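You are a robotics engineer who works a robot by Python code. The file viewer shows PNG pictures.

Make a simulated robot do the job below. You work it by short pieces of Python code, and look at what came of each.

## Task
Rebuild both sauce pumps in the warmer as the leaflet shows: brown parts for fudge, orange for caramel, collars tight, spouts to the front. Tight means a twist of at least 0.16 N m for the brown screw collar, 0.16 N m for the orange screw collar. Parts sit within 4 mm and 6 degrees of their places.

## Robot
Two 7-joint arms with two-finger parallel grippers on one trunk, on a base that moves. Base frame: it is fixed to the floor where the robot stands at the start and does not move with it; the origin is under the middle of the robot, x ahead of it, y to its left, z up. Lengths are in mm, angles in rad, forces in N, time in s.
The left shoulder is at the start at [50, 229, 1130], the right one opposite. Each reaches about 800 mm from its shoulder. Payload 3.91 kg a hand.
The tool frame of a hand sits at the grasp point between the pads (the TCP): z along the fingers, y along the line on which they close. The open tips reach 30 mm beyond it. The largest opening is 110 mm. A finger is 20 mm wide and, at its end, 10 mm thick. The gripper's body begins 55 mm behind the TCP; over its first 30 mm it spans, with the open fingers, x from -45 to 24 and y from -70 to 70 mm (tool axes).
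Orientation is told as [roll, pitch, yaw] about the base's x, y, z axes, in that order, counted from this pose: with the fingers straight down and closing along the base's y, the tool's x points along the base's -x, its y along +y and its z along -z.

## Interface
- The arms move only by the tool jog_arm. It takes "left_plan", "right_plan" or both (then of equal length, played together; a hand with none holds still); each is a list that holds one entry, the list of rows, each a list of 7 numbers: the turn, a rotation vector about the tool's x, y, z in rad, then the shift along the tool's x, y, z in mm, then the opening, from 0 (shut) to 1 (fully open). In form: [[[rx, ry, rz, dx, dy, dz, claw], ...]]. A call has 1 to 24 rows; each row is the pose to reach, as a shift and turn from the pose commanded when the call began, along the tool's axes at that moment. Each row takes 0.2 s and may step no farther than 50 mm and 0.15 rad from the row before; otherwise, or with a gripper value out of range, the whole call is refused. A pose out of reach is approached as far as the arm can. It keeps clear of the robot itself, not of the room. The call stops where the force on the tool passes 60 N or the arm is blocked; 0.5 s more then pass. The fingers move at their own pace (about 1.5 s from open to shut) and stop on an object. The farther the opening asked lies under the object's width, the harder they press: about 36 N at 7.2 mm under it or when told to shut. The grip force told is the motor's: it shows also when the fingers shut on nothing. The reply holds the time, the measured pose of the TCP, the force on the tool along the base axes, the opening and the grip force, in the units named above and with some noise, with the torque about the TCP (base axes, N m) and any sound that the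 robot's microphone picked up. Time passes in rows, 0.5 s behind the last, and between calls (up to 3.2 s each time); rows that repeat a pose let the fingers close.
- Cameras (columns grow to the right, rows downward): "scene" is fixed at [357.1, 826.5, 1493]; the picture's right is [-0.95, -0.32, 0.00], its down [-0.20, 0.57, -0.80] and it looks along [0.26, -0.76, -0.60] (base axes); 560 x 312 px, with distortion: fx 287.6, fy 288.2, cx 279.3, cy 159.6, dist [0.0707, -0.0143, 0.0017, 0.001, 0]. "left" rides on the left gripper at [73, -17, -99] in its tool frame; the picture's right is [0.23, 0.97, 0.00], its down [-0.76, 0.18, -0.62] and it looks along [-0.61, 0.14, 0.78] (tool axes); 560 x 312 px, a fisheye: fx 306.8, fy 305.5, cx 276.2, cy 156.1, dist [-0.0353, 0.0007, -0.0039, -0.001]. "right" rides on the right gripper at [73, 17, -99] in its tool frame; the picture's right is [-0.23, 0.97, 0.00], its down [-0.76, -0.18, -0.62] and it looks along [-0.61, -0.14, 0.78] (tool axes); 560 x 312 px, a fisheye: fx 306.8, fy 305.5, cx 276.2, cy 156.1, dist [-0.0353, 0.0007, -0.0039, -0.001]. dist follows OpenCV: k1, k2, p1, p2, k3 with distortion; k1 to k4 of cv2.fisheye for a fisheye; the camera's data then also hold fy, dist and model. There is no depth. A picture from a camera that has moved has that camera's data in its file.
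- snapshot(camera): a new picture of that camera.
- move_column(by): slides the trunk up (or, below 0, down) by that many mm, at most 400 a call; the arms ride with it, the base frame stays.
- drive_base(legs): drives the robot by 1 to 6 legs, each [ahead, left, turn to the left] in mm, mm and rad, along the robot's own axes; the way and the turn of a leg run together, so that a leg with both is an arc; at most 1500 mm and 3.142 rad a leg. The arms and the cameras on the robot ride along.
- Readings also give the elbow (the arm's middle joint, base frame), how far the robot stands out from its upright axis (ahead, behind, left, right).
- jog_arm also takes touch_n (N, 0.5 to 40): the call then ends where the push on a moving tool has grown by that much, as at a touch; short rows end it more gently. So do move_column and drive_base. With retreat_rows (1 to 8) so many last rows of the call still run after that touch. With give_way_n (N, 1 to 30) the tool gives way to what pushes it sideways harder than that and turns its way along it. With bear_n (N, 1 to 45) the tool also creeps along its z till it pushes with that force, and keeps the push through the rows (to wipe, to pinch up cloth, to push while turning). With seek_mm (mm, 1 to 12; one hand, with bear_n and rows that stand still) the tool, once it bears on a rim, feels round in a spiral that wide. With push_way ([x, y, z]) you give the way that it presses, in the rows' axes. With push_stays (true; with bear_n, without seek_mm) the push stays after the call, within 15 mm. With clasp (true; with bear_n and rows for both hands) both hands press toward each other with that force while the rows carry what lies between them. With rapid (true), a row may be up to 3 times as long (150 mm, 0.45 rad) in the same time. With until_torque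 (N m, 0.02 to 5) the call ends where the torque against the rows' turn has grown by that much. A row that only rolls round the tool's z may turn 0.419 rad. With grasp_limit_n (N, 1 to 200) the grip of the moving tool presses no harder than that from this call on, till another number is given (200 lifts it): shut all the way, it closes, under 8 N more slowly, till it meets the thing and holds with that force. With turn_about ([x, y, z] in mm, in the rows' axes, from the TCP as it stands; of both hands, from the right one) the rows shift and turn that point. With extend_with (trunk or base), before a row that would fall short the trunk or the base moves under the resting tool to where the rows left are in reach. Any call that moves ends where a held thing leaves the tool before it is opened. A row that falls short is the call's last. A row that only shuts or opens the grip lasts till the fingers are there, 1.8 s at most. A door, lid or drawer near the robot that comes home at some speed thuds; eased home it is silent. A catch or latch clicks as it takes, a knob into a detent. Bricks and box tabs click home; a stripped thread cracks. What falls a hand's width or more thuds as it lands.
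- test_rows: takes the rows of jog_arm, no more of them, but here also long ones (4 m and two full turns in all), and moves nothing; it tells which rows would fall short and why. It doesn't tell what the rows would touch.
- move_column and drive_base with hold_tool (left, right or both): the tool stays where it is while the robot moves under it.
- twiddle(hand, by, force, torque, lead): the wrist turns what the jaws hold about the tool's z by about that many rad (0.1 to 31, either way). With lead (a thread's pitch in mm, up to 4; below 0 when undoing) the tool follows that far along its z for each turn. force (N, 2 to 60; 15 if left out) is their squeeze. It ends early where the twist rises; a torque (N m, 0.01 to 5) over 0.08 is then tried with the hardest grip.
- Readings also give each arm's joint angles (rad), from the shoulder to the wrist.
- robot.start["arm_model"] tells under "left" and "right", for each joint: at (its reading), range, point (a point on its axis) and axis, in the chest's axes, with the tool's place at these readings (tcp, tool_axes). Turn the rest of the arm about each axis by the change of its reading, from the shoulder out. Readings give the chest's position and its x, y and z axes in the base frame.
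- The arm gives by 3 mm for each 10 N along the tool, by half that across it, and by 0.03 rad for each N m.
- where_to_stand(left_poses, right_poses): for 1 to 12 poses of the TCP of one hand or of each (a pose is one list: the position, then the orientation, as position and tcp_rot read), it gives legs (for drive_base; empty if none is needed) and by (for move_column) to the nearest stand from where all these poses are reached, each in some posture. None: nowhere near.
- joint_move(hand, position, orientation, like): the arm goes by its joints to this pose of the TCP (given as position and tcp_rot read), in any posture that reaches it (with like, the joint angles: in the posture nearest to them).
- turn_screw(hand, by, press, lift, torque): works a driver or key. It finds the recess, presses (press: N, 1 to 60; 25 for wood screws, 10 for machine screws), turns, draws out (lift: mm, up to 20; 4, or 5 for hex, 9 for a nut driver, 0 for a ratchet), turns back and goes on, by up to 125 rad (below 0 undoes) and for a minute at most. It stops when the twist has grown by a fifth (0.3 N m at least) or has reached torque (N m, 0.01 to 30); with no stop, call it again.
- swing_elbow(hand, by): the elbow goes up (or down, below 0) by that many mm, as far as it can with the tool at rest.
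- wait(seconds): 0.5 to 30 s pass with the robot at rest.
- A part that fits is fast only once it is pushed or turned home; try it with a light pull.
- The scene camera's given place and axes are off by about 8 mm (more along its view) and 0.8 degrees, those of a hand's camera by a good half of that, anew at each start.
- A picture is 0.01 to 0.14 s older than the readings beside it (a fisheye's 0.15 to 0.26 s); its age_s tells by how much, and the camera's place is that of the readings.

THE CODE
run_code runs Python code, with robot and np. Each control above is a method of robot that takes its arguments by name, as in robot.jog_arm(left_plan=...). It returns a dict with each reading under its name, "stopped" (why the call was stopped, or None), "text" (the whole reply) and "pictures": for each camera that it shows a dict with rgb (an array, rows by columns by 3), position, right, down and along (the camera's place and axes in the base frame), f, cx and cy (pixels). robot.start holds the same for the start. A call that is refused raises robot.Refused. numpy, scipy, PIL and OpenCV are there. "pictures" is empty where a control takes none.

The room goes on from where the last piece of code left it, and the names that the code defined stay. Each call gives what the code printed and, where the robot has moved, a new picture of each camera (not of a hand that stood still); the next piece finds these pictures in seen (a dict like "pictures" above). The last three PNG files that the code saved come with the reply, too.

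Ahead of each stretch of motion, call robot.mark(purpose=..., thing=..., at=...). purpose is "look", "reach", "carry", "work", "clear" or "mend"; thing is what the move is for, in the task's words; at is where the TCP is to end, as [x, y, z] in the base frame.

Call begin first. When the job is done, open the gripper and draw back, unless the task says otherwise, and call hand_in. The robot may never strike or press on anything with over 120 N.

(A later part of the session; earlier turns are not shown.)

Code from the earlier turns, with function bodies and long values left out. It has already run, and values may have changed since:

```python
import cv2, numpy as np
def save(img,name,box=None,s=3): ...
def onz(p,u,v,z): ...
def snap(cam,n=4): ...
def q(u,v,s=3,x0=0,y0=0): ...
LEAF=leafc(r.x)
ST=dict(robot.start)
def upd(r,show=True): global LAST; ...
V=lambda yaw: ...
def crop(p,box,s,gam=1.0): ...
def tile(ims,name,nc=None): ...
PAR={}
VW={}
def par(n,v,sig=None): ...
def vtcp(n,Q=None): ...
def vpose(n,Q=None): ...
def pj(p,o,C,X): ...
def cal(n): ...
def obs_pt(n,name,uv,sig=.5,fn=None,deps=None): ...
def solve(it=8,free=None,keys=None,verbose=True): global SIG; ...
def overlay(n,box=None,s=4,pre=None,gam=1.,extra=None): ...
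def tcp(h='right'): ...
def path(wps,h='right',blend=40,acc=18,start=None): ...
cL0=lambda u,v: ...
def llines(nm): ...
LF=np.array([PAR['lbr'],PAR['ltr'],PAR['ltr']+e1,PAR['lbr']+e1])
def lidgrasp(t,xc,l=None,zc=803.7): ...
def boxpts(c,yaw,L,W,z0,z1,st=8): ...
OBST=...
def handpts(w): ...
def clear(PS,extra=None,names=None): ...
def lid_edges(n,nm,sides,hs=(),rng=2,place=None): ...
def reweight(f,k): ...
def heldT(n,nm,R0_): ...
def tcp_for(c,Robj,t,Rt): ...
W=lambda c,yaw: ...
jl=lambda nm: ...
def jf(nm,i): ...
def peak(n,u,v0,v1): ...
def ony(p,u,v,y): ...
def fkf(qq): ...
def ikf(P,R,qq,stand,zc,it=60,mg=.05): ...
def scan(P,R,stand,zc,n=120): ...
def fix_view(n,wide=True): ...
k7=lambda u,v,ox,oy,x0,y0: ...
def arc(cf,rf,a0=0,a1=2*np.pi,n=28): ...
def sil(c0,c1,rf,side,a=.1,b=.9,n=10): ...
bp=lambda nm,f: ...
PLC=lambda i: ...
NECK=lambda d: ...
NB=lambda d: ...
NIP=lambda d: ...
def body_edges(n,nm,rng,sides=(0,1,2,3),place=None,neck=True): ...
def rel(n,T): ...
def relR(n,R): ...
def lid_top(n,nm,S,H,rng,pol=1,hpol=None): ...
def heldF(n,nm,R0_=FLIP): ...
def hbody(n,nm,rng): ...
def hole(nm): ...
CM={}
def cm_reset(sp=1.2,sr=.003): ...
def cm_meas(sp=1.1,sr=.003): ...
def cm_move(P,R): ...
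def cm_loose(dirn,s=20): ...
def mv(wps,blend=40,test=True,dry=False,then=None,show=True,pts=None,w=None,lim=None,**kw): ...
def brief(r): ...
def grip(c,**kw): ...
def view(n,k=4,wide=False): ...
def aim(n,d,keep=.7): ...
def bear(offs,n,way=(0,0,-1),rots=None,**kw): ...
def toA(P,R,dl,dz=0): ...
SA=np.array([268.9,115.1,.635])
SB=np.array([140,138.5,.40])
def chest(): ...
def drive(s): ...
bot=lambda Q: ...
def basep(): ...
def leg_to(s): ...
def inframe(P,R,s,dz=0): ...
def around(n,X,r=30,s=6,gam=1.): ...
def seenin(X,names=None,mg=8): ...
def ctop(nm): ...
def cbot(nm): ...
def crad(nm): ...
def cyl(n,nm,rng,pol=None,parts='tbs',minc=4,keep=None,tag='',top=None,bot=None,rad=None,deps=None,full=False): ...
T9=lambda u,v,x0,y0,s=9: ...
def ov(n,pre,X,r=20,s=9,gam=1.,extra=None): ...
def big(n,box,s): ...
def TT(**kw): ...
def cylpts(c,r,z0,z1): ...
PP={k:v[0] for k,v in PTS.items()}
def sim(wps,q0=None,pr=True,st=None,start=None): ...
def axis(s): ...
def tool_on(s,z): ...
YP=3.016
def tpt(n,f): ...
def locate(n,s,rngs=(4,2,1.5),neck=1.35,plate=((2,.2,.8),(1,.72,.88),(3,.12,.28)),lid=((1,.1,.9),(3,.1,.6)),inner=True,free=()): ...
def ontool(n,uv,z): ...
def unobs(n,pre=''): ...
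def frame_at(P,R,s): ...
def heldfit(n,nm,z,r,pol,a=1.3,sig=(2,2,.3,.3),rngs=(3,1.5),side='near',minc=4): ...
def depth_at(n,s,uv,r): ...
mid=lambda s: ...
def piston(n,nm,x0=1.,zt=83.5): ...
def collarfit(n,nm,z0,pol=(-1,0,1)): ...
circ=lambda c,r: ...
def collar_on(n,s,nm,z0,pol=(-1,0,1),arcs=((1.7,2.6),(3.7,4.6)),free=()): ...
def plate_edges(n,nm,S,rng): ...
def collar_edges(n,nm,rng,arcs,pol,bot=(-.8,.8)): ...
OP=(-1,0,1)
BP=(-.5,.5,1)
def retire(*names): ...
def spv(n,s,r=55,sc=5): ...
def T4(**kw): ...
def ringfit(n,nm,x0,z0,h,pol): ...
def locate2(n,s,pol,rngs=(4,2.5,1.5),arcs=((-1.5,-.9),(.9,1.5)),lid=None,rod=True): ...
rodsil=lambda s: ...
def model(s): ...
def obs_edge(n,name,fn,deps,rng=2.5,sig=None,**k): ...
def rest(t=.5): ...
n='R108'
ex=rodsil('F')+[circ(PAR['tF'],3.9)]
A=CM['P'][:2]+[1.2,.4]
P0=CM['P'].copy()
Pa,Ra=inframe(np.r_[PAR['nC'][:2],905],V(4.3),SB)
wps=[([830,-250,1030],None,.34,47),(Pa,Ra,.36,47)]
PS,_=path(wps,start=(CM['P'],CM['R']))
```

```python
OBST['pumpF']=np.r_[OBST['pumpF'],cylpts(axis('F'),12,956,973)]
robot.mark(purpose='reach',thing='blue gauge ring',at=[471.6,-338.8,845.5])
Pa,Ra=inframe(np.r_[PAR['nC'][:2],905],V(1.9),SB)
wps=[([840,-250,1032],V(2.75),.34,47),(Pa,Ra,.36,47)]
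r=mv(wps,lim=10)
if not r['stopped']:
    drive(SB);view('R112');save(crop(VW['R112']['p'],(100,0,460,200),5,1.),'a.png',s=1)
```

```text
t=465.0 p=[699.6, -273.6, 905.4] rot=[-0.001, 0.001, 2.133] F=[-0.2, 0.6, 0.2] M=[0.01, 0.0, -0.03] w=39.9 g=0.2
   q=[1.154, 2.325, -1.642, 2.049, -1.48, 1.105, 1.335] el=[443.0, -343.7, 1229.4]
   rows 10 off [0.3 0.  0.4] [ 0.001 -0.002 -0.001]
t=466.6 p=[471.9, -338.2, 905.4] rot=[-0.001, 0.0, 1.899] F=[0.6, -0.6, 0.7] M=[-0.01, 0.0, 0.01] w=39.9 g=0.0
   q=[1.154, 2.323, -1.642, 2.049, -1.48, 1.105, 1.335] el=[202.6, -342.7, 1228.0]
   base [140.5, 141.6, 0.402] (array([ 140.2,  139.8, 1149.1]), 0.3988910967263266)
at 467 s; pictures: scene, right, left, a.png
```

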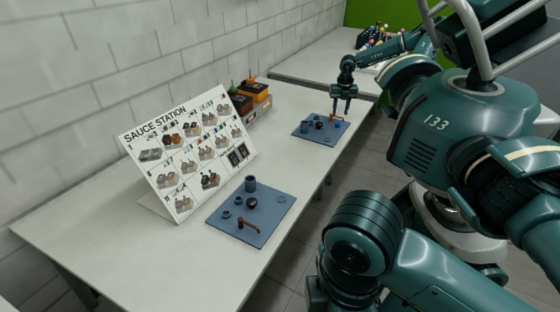

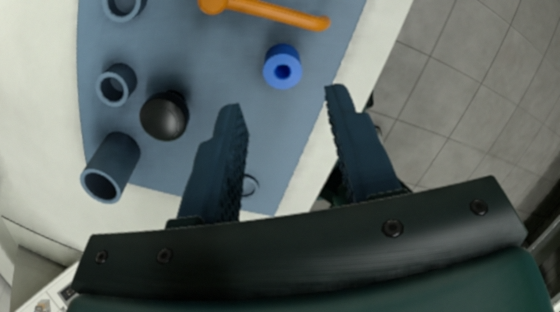

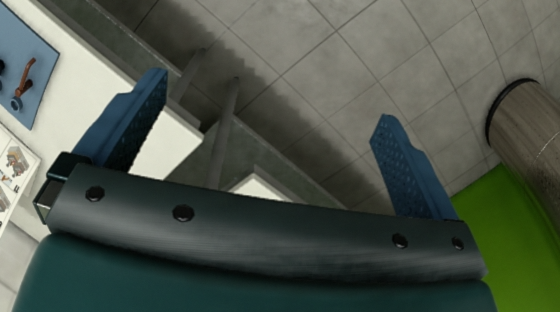

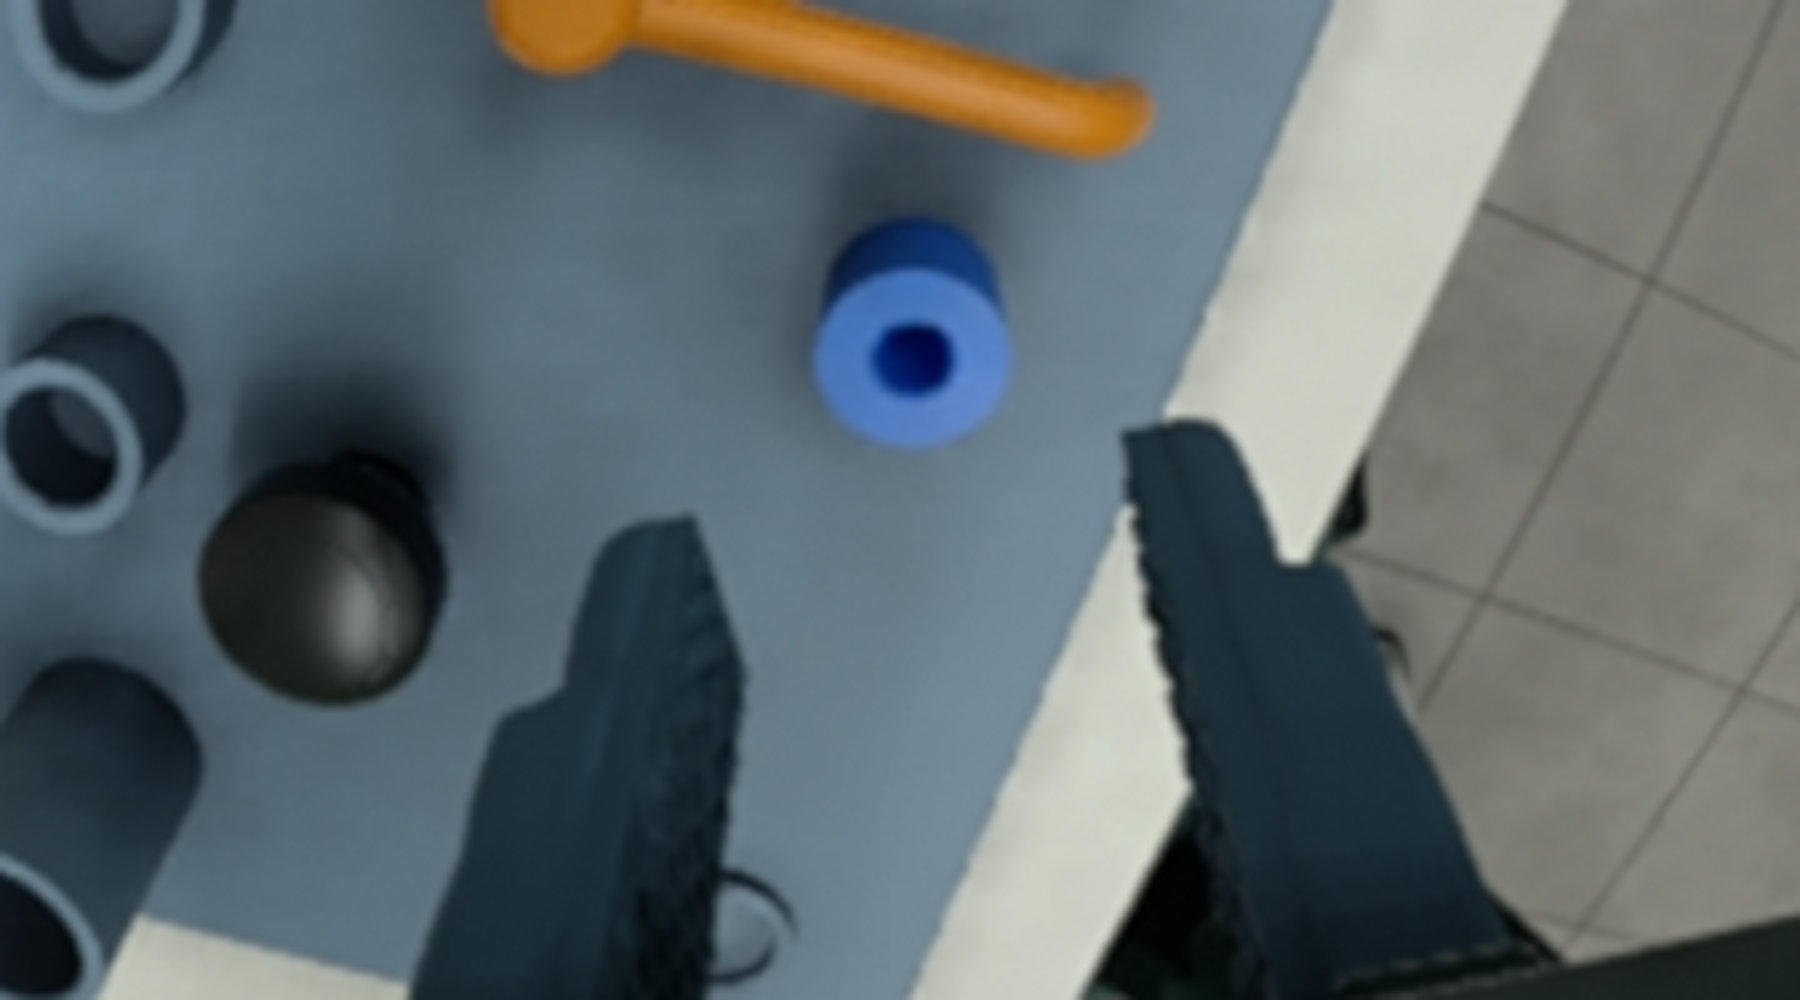

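```python
X=onz(cal('R112'),*q(913,359,5,100,0),827.1);print(X,PAR['nC'][:3],vtcp('R112')[0],CM['P'])
T=np.r_[.6*PAR['nC'][:2]+.4*X[:2],845.];A=aim('R112',T-vtcp('R112')[0],.4);print(A)
mv([(A+[0,0,22],V(1.9),.34,20),(A,None,.32,12)],blend=10,then=0.)
view('R113');zt=vtcp('R113')[0][2]-827.1
par('hgC',[0,0,zt,11.9,5,24.6]);
robot.mark(purpose='carry',thing='blue gauge ring',at=tool_on('C',1000).tolist())
OBST.pop('ringC');P0=CM['P'].copy()
Pa,Ra=inframe(np.r_[PAR['tC'][:2],1058],V(YP),SA)
RNG=cylpts([0,0],12,18,43)
wps=[(P0+[0,0,58],None,0,30),(P0+[65,-55,145],V(2.3),0,47),(Pa,Ra,0,47)]
if 19<ST['right_gripper_width']<25:
    r=mv(wps,blend=25,lim=9,pts=RNG,w=23);view('R114')
    if not r['stopped'] and r['right_gripper_width']>19:
        drive(SA);view('R115',wide=True);tile([crop(VW[n]['p'],(200,0,380,180),3.5,1.) for n in ('R113','R114','R115')],'a.png',3)
```

```text
[ 472.78816764 -338.50617369  827.1       ] [ 471.56988995 -338.78018403  827.08701869] [ 471.96438404 -338.00341532  905.49645067] [ 471.72505705 -337.86937683  904.97099323]
[ 471.96147024 -338.6169645   844.78981702]
t=468.6 p=[470.1, -337.4, 846.1] rot=[-0.001, -0.001, 1.899] F=[-0.7, 0.2, -0.1] M=[-0.05, 0.0, 0.0] w=21.8 g=36.2
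   q=[1.173, 2.218, -1.833, 1.988, -1.574, 0.942, 1.379] el=[229.1, -354.4, 1212.3]
   rows 7 off [-0.8 -0.   0.6] [ 0.002 -0.002 -0.001]
t=471.6 p=[652.7, -497.6, 1058.7] rot=[-0.002, -0.004, 2.783] F=[-0.2, -0.3, 0.9] M=[0.01, -0.05, -0.02] w=21.2 g=36.1
   q=[1.107, 1.489, -0.382, 0.625, -2.213, 1.941, -0.251] el=[429.4, -322.5, 1152.3]
   rows 12 off [-0.3 -0.8 -0. ] [0.003 0.003 0.003]
t=473.2 p=[912.6, -385.9, 1058.0] rot=[0.001, -0.002, 3.013] F=[1.4, -0.7, -0.9] M=[0.01, 0.0, 0.0] w=21.2 g=36.1
   q=[1.107, 1.491, -0.382, 0.627, -2.213, 1.941, -0.25] el=[656.7, -266.0, 1152.6]
   base [268.0, 115.0, 0.631] (array([ 267.1,  115.9, 1149.8]), 0.6305607958513074)
at 473 s; pictures: scene, right, left, a.png
```

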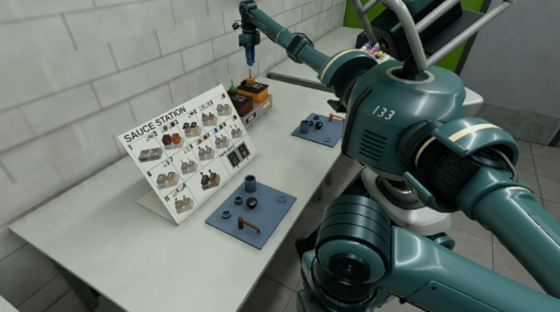

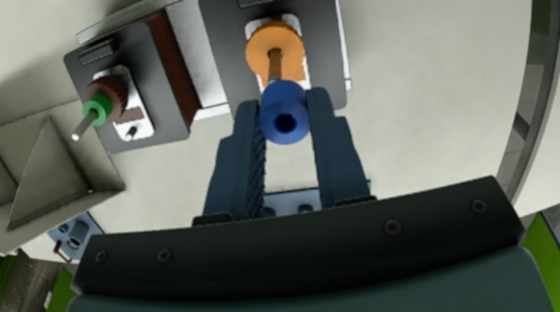

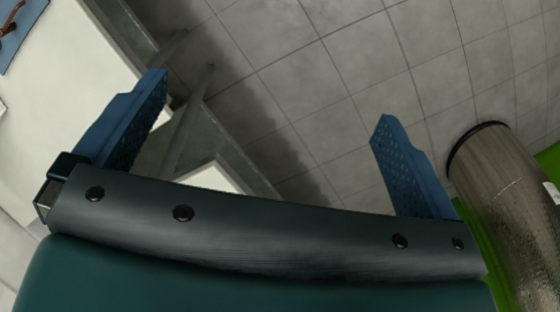

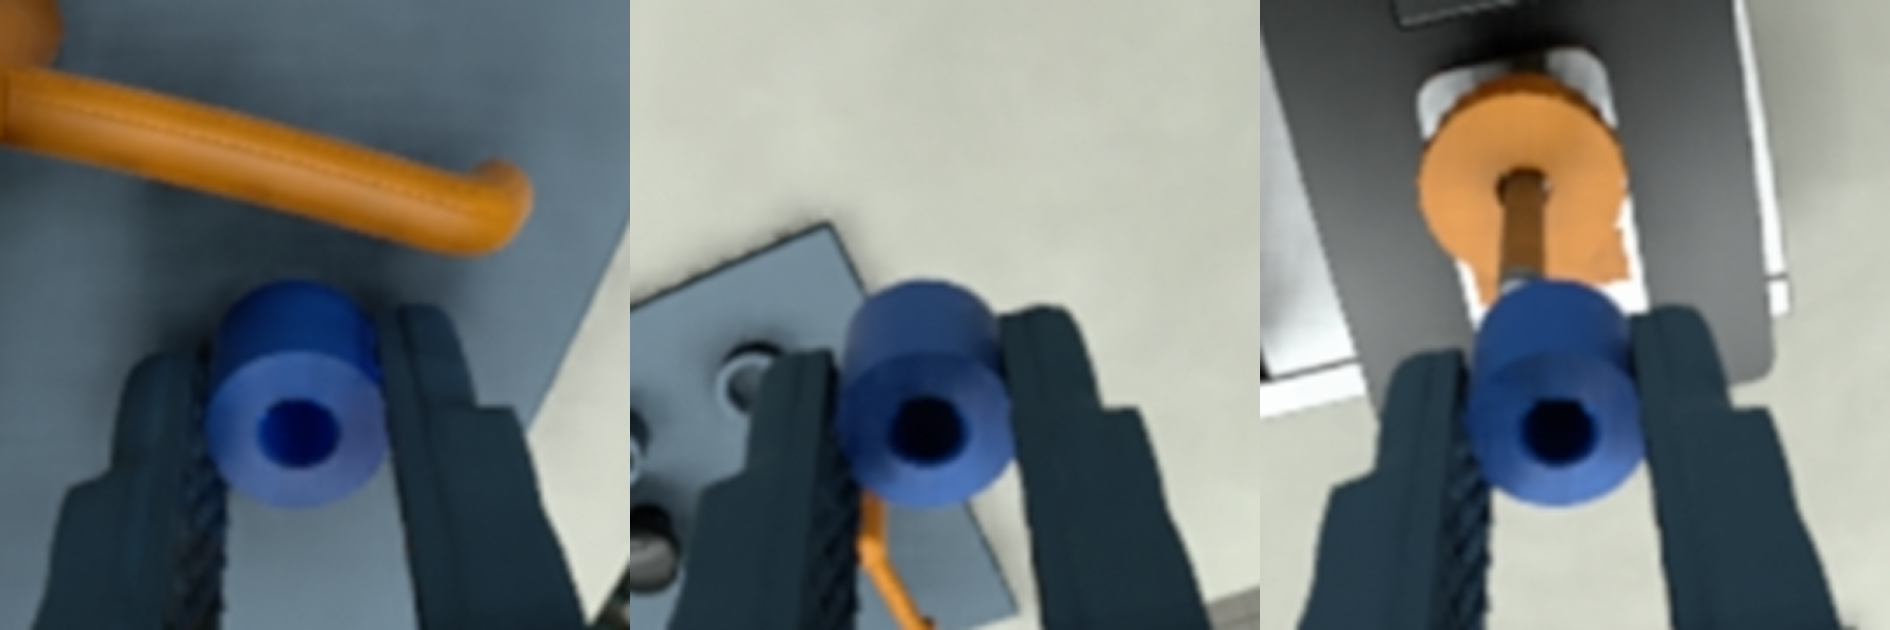

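```python
hr=ringfit('R114','hgC',-.5,zt,24.6,(1,1,.2))
T=np.r_[PAR['tC'][:2],1050]-V(YP)@np.array([hr[0],hr[1],0]);print(T,CM['P'])
r=mv([(T+[.5,0,0],V(YP),0,5)],test=False);rest()
n='R116';view(n,wide=True);locate2(n,'C',OP,rngs=(5,3,2,1.5))
print(vtcp(n)[1].T@(PAR['tC']-vtcp(n)[0]),hr[:3],tcp()[0],CM['P'])
tile([overlay('R114',(230,20,340,150),7),overlay(n,(230,20,340,150),7,extra=rodsil('C')+[circ(PAR['tC'],3.9)])],'a.png',2)
```

```text
hgC [-0.59 -0.45 19.33 11.63  5.14 24.05] [0.43 0.11 0.69 0.11 0.1  0.36]
[ 916.67788829 -383.40500086 1050.        ] [ 912.43139229 -385.68742318 1058.36306728]
t=474.8 p=[918.0, -383.6, 1050.0] rot=[0.002, -0.004, 3.02] F=[0.3, 0.8, -0.1] M=[0.04, 0.0, 0.03] w=21.2 g=35.8
   q=[1.08, 1.482, -0.386, 0.616, -2.194, 1.916, -0.251] el=[657.2, -266.4, 1148.9]
   rows 3 off [ 0.1 -0.7 -0.2] [-0.002  0.004  0.004]
R116 view shift [-1.123e+00  8.190e-01 -4.640e-01 -1.000e-03 -2.000e-03 -0.000e+00] true tcp [ 916.27 -383.25 1049.54]
[-0.13849745 -0.40043478 46.992487  ] [-0.59417009 -0.44512847 19.33225701] [ 917.43485451 -384.03528776 1049.98245072] [ 917.35214382 -383.70749919 1049.91338423]
at 475 s; pictures: scene, right, a.png
```

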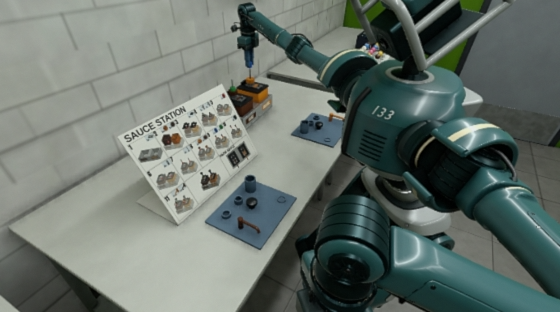

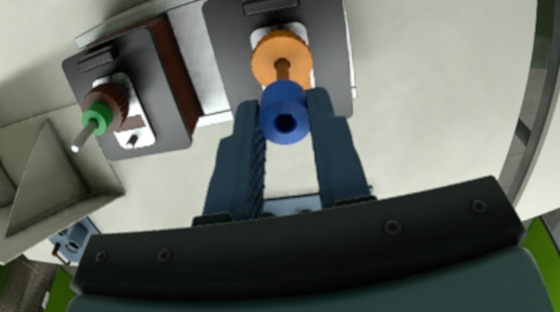

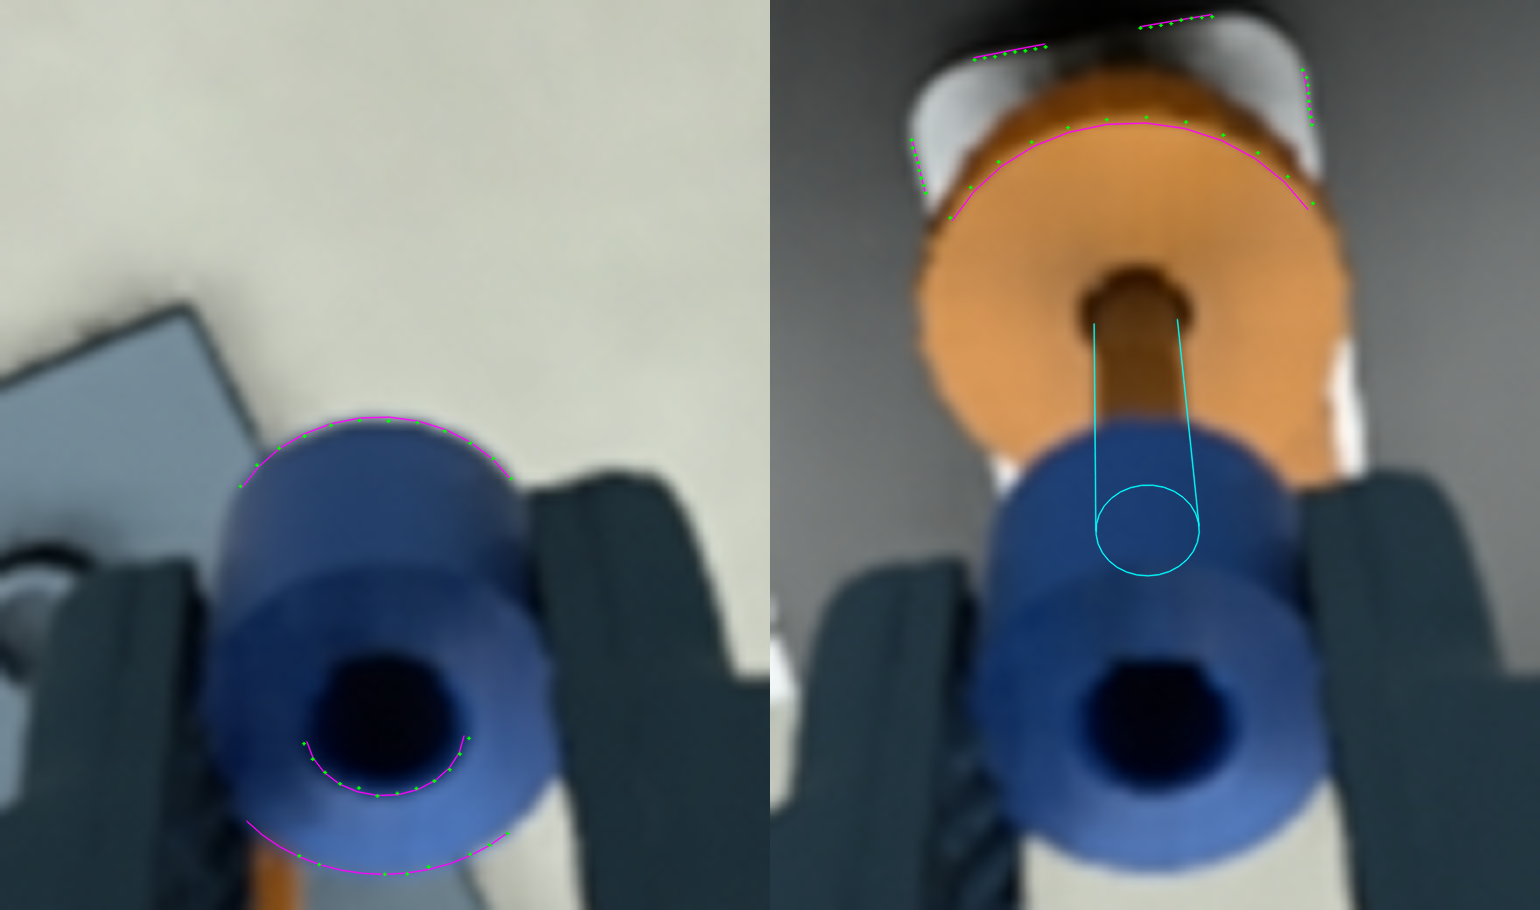

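```python
A=CM['P'][:2]+[.2,0]
r=mv([([*A,1040],None,0,4),([A[0],A[1]+.4,1000.3],None,0,9)],blend=.5,touch_n=3,test=False)
view('R117',wide=True);save(crop(VW['R117']['p'],(200,0,380,200),4,.8),'a.png',s=1)
```

```text
t=477.8 p=[916.8, -381.7, 1000.0] rot=[0.002, -0.004, 3.02] F=[0.3, 0.3, -0.6] M=[0.0, -0.01, -0.01] w=21.2 g=36.3
   q=[0.707, 1.614, -0.593, 0.698, -1.637, 1.672, -0.15] el=[634.4, -282.9, 1163.0]
   rows 8 off [-0.8  1.2 -0.1] [0.    0.002 0.003]
at 478 s; pictures: scene, right, a.png
```

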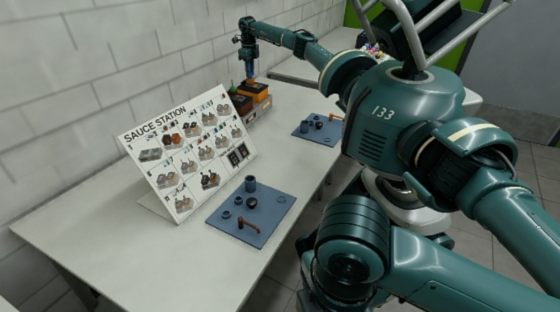

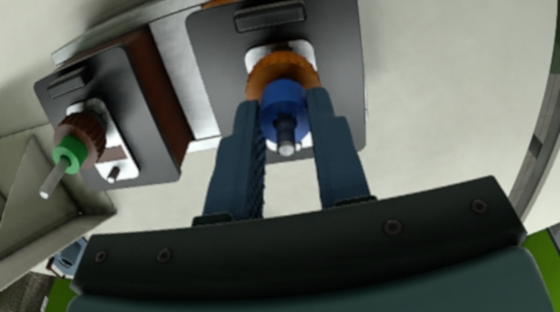

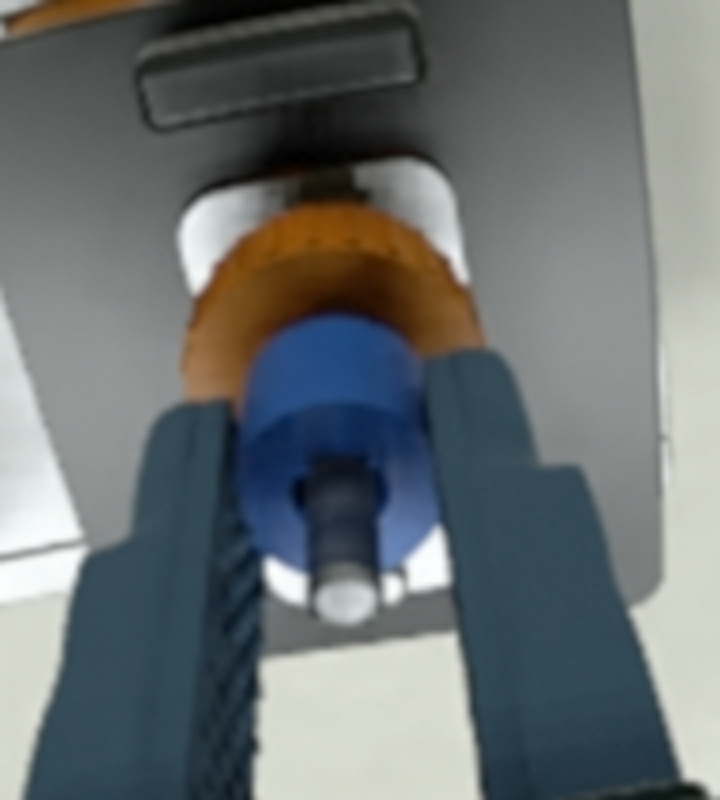

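```python
robot.mark(purpose='clear',thing='blue gauge ring',at=tool_on('C',1046).tolist())
P0=CM['P'].copy();grip(.31);view('R118',wide=True)
r=mv([(P0+[0,0,46],None,.38,22)],test=False);view('R119',wide=True)
tile([around(n,PP['knobF']-[0,0,10],36,6,.55) for n in ['R105','R106','R54','R75','R76','R42','R8','L3']],'a.png',4)
tile([around(n,PP['knobC']-[0,0,10],36,6,.55) for n in ['R112','R113','R15','R46','R60','R81','R64','R14']],'b.png',4)
tile([crop(VW[n]['p'],(200,0,380,180),5,.8) for n in ('R118','R119')],'c.png',2)
```

```text
grip w 34.5 g 0.1 F [0.8, 1.0, 0.0] 
t=479.8 p=[916.9, -383.0, 1046.3] rot=[-0.002, -0.002, 3.021] F=[0.8, -0.2, 0.4] M=[-0.01, 0.03, 0.01] w=41.2 g=0.1
   q=[0.991, 1.496, -0.346, 0.634, -2.14, 1.902, -0.234] el=[652.3, -270.3, 1149.5]
   rows 5 off [-0.6 -0.1 -0.1] [0.001 0.001 0.003]
at 480 s; pictures: scene, right, a.png, b.png, c.png
```

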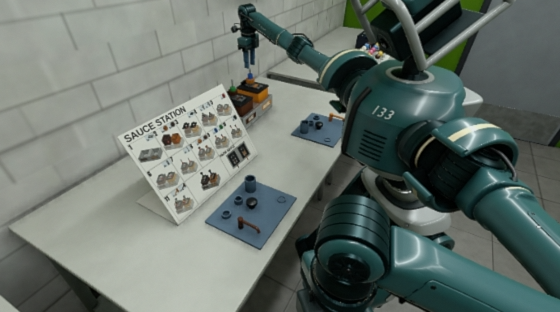

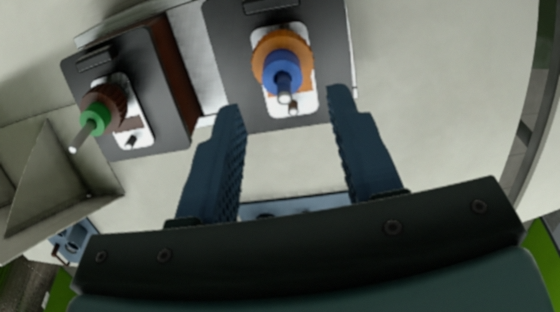

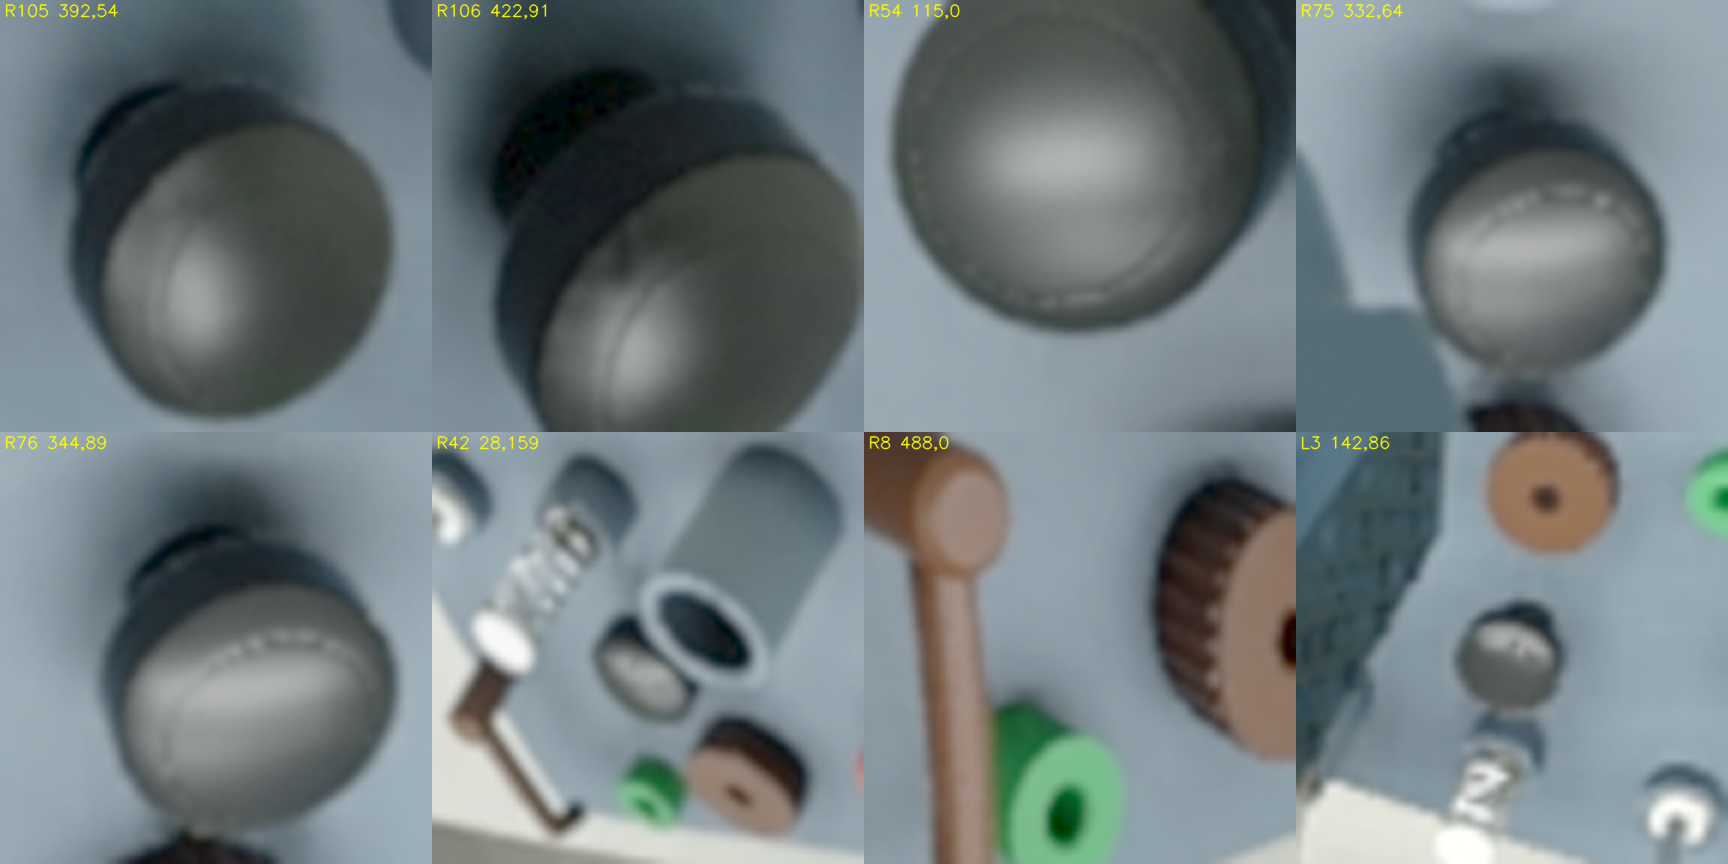

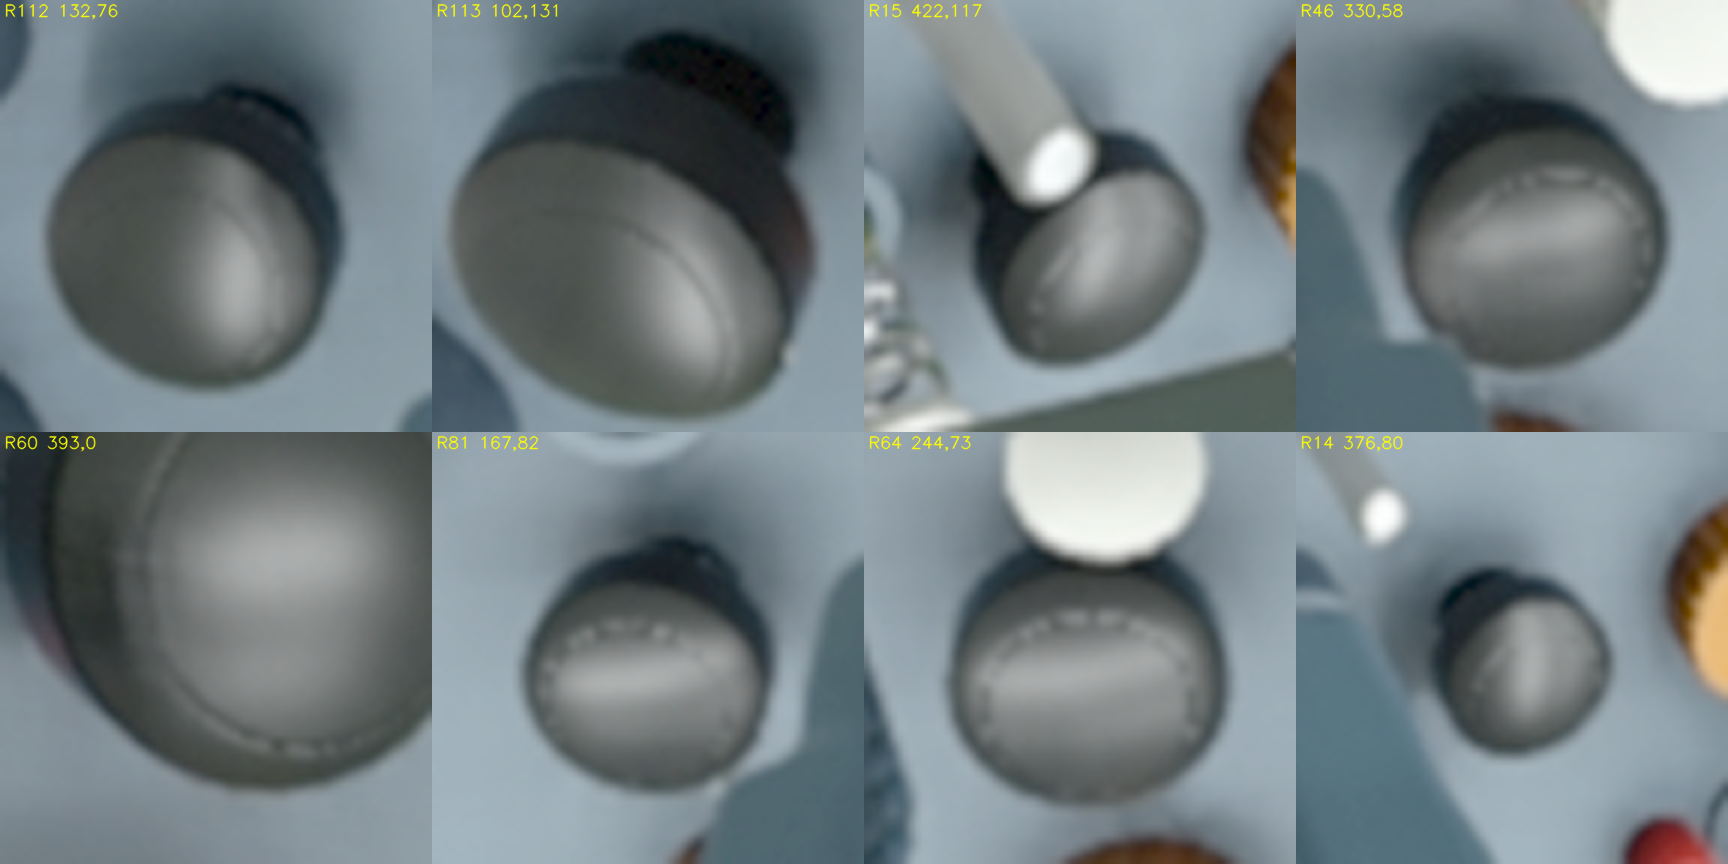

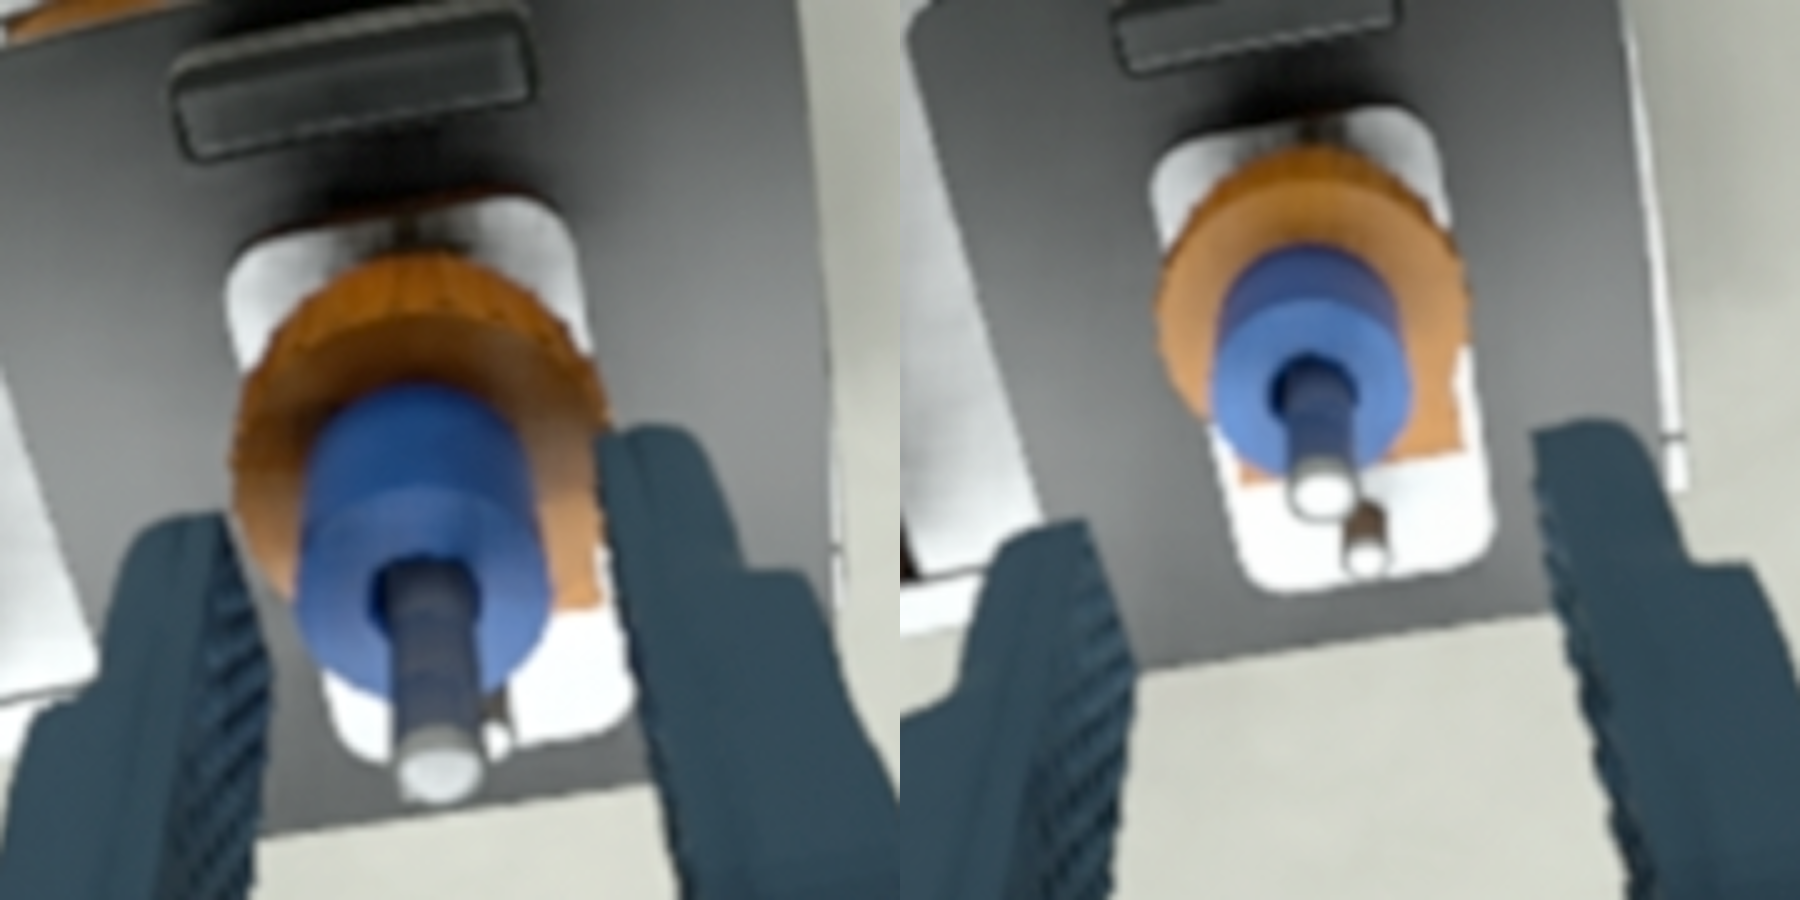

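```python
def knob_edges(n,nm,rng,top=None,stem=True):
    t=top or ctop(nm);dn=lambda k:(lambda Q:t(Q)-[0,0,Q[nm][k]])
    obs_edge(n,nm+'far',arc(t,crad(nm),1.6,2.3,8),[nm],rng,pol=1,minc=5,wt=4);obs_edge(n,nm+'far2',arc(t,crad(nm),3.98,4.68,8),[nm],rng,pol=1,minc=5,wt=4)
    obs_edge(n,nm+'near',arc(t,crad(nm),-1.,1.,12),[nm],rng,pol=-1,minc=2,wt=6)
    for i,(a,b) in enumerate(((.65,1.3),(-1.3,-.65))): obs_edge(n,nm+'b%d'%i,arc(dn(4),crad(nm),a,b,6),[nm],rng,pol=1,minc=4,wt=3)
    if stem: obs_edge(n,nm+'st',arc(lambda Q:np.r_[Q[nm][:2],802.5],lambda Q:Q[nm][5],-.8,.8,10),[nm],rng,pol=1,minc=3,wt=4)
KV={'F':['R105','R106','R54','R75','R76','R70'],'C':['R112','R113','R46','R81','R64','R65','R59']}
for s in 'FC':
    nm='q'+s;par(nm,[*PP['knob'+s][:2],826,17,10,9.5],[3,3,3,1.5,3,2])
    for rng in (5,3,2,1.5):
        for n in KV[s]: knob_edges(n,nm,rng,stem=n in ('R105','R106','R112','R113','R76','R81'))
        solve(free=[nm],verbose=False)
    print(PAR[nm].round(2),SIG[nm].round(2))
tile([ov(n,'qF',PAR['qF'][:3]-[0,0,6],40,5,.6) for n in ['R105','R106','R75','R76']]+[ov(n,'qC',PAR['qC'][:3]-[0,0,6],40,5,.6) for n in ['R112','R113','R46','R81']],'a.png',4)
for n,s,pol in (('R110','F',BP),('R111','F',BP),('R118','C',OP),('R119','C',OP)): locate2(n,s,pol,rngs=(5,3,2,1.5))
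retire('tF','tC');par('tF',PAR['tF'],[3,3,.7]);par('tC',PAR['tC'],[3,3,.7])
obs_pt('R110','tF',q(446,828,5,200,0),.4);obs_pt('R111','tF',q(438,496,5,200,0),.4);obs_pt('R118','tC',q(441,774,5,200,0),.4);obs_pt('R119','tC',q(422,493,5,200,0),.4)
solve(free=['tF','tC'],verbose=False);print(PAR['tF'].round(2),PAR['tC'].round(2),axis('F').round(2),axis('C').round(2))
```

```text
[644.09 248.16 830.28  17.51  11.35  10.8 ] [0.05 0.05 0.12 0.04 0.3  0.13]
[ 550.57 -298.57  831.96   17.28   10.43    8.42] [0.05 0.05 0.09 0.04 0.21 0.12]
R110 view shift [-3.070e-01  1.212e+00 -8.710e-01  0.000e+00 -1.000e-03  0.000e+00] true tcp [ 935.65 -233.47  994.46]
R111 view shift [-1.122e+00  8.770e-01  6.500e-02 -1.000e-03 -2.000e-03  0.000e+00] true tcp [ 934.23 -232.36 1046.54]
R118 view shift [-0.412 -0.14  -0.48  -0.001  0.     0.001] true tcp [ 916.29 -382.33 1000.17]
R119 view shift [-1.884e+00  4.900e-01 -8.600e-02 -1.000e-03 -2.000e-03 -0.000e+00] true tcp [ 915.03 -382.72 1046.26]
[ 932.84 -233.46 1001.92] [ 914.9  -382.49 1002.57] [ 934.28 -233.    950.1 ] [ 916.01 -382.33  949.57]
at 480 s; pictures: a.png
```

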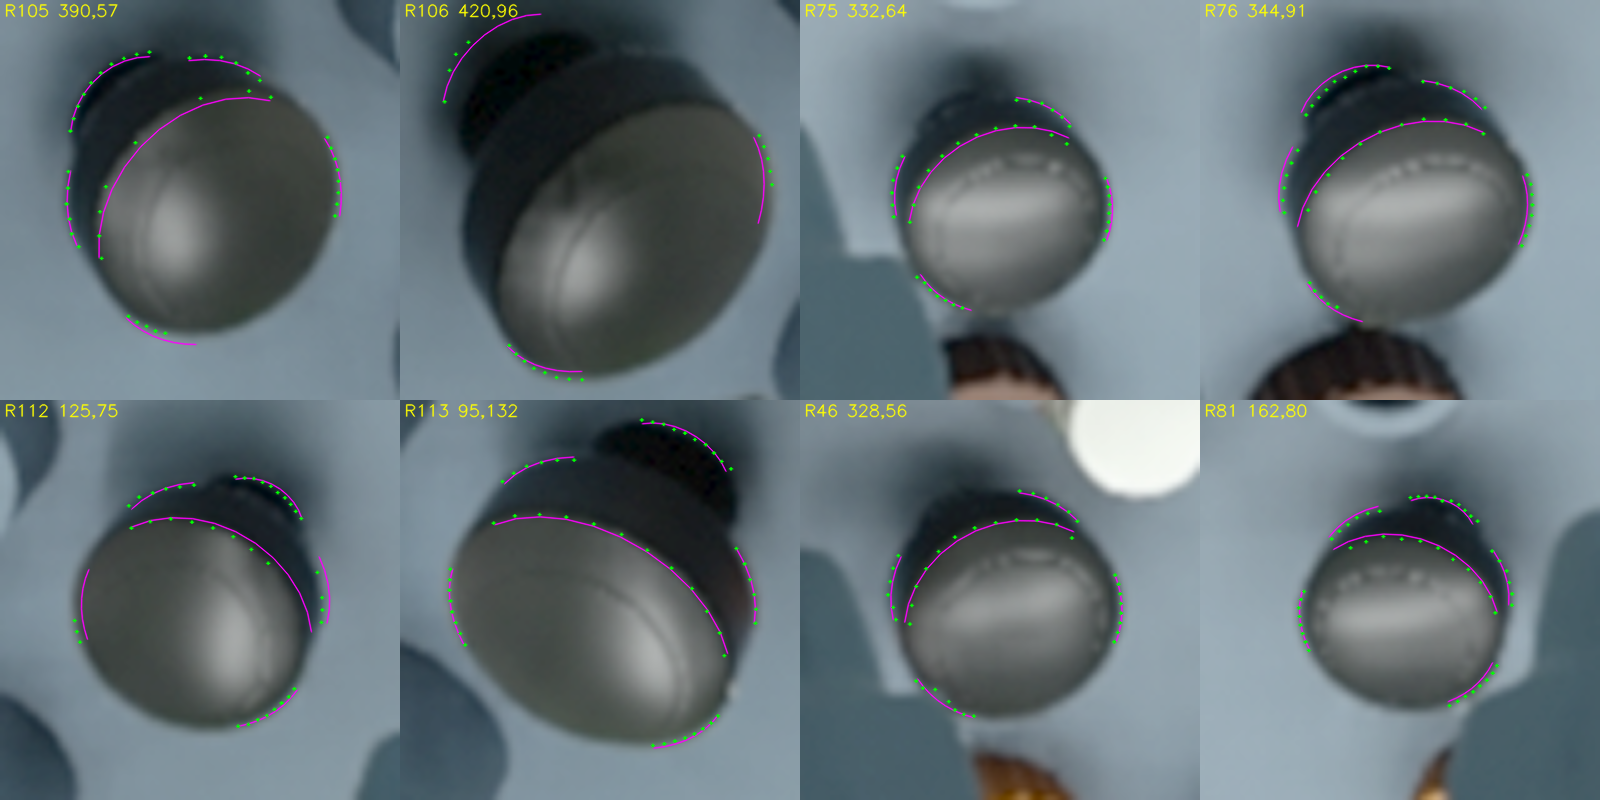

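```python
import inspect
print(LEAF,LF)
best=[]
for n_ in VW:
    try:
        o_,C_=vpose(n_);p_=VW[n_]['p'];uv_=pj(p_,o_,C_,LF)
        dep_=(LF-o_)@C_[:,2] if C_.shape==(3,3) else None
        if (uv_[:,0]>0).all() and (uv_[:,0]<560).all() and (uv_[:,1]>0).all() and (uv_[:,1]<312).all():
            best.append((cv2.contourArea(uv_.astype(np.float32)),n_))
    except Exception as e: pass
print(sorted(best)[::-1][:8])
S_now=snap('scene',4);save(S_now['rgb'],'a.png',s=3)
save(VW['R119']['p']['rgb'],'b.png',s=3)
```

```text
[[ 838.23110775  372.13419219  810.        ]
 [ 746.92973102  -35.87897976  810.        ]
 [ 888.60648793  -67.58208114 1074.7497554 ]
 [ 979.90786466  340.43109081 1074.7497554 ]] [[ 736.67647111  -23.37920414  803.18075259]
 [ 884.57174979  -55.05711261 1062.89528227]
 [ 974.87174979  355.28288739 1062.89528227]
 [ 826.97647111  386.96079586  803.18075259]]
[(10366.757122005627, 'S3'), (10366.757122005627, 'S0')]
at 480 s; pictures: a.png, b.png
```

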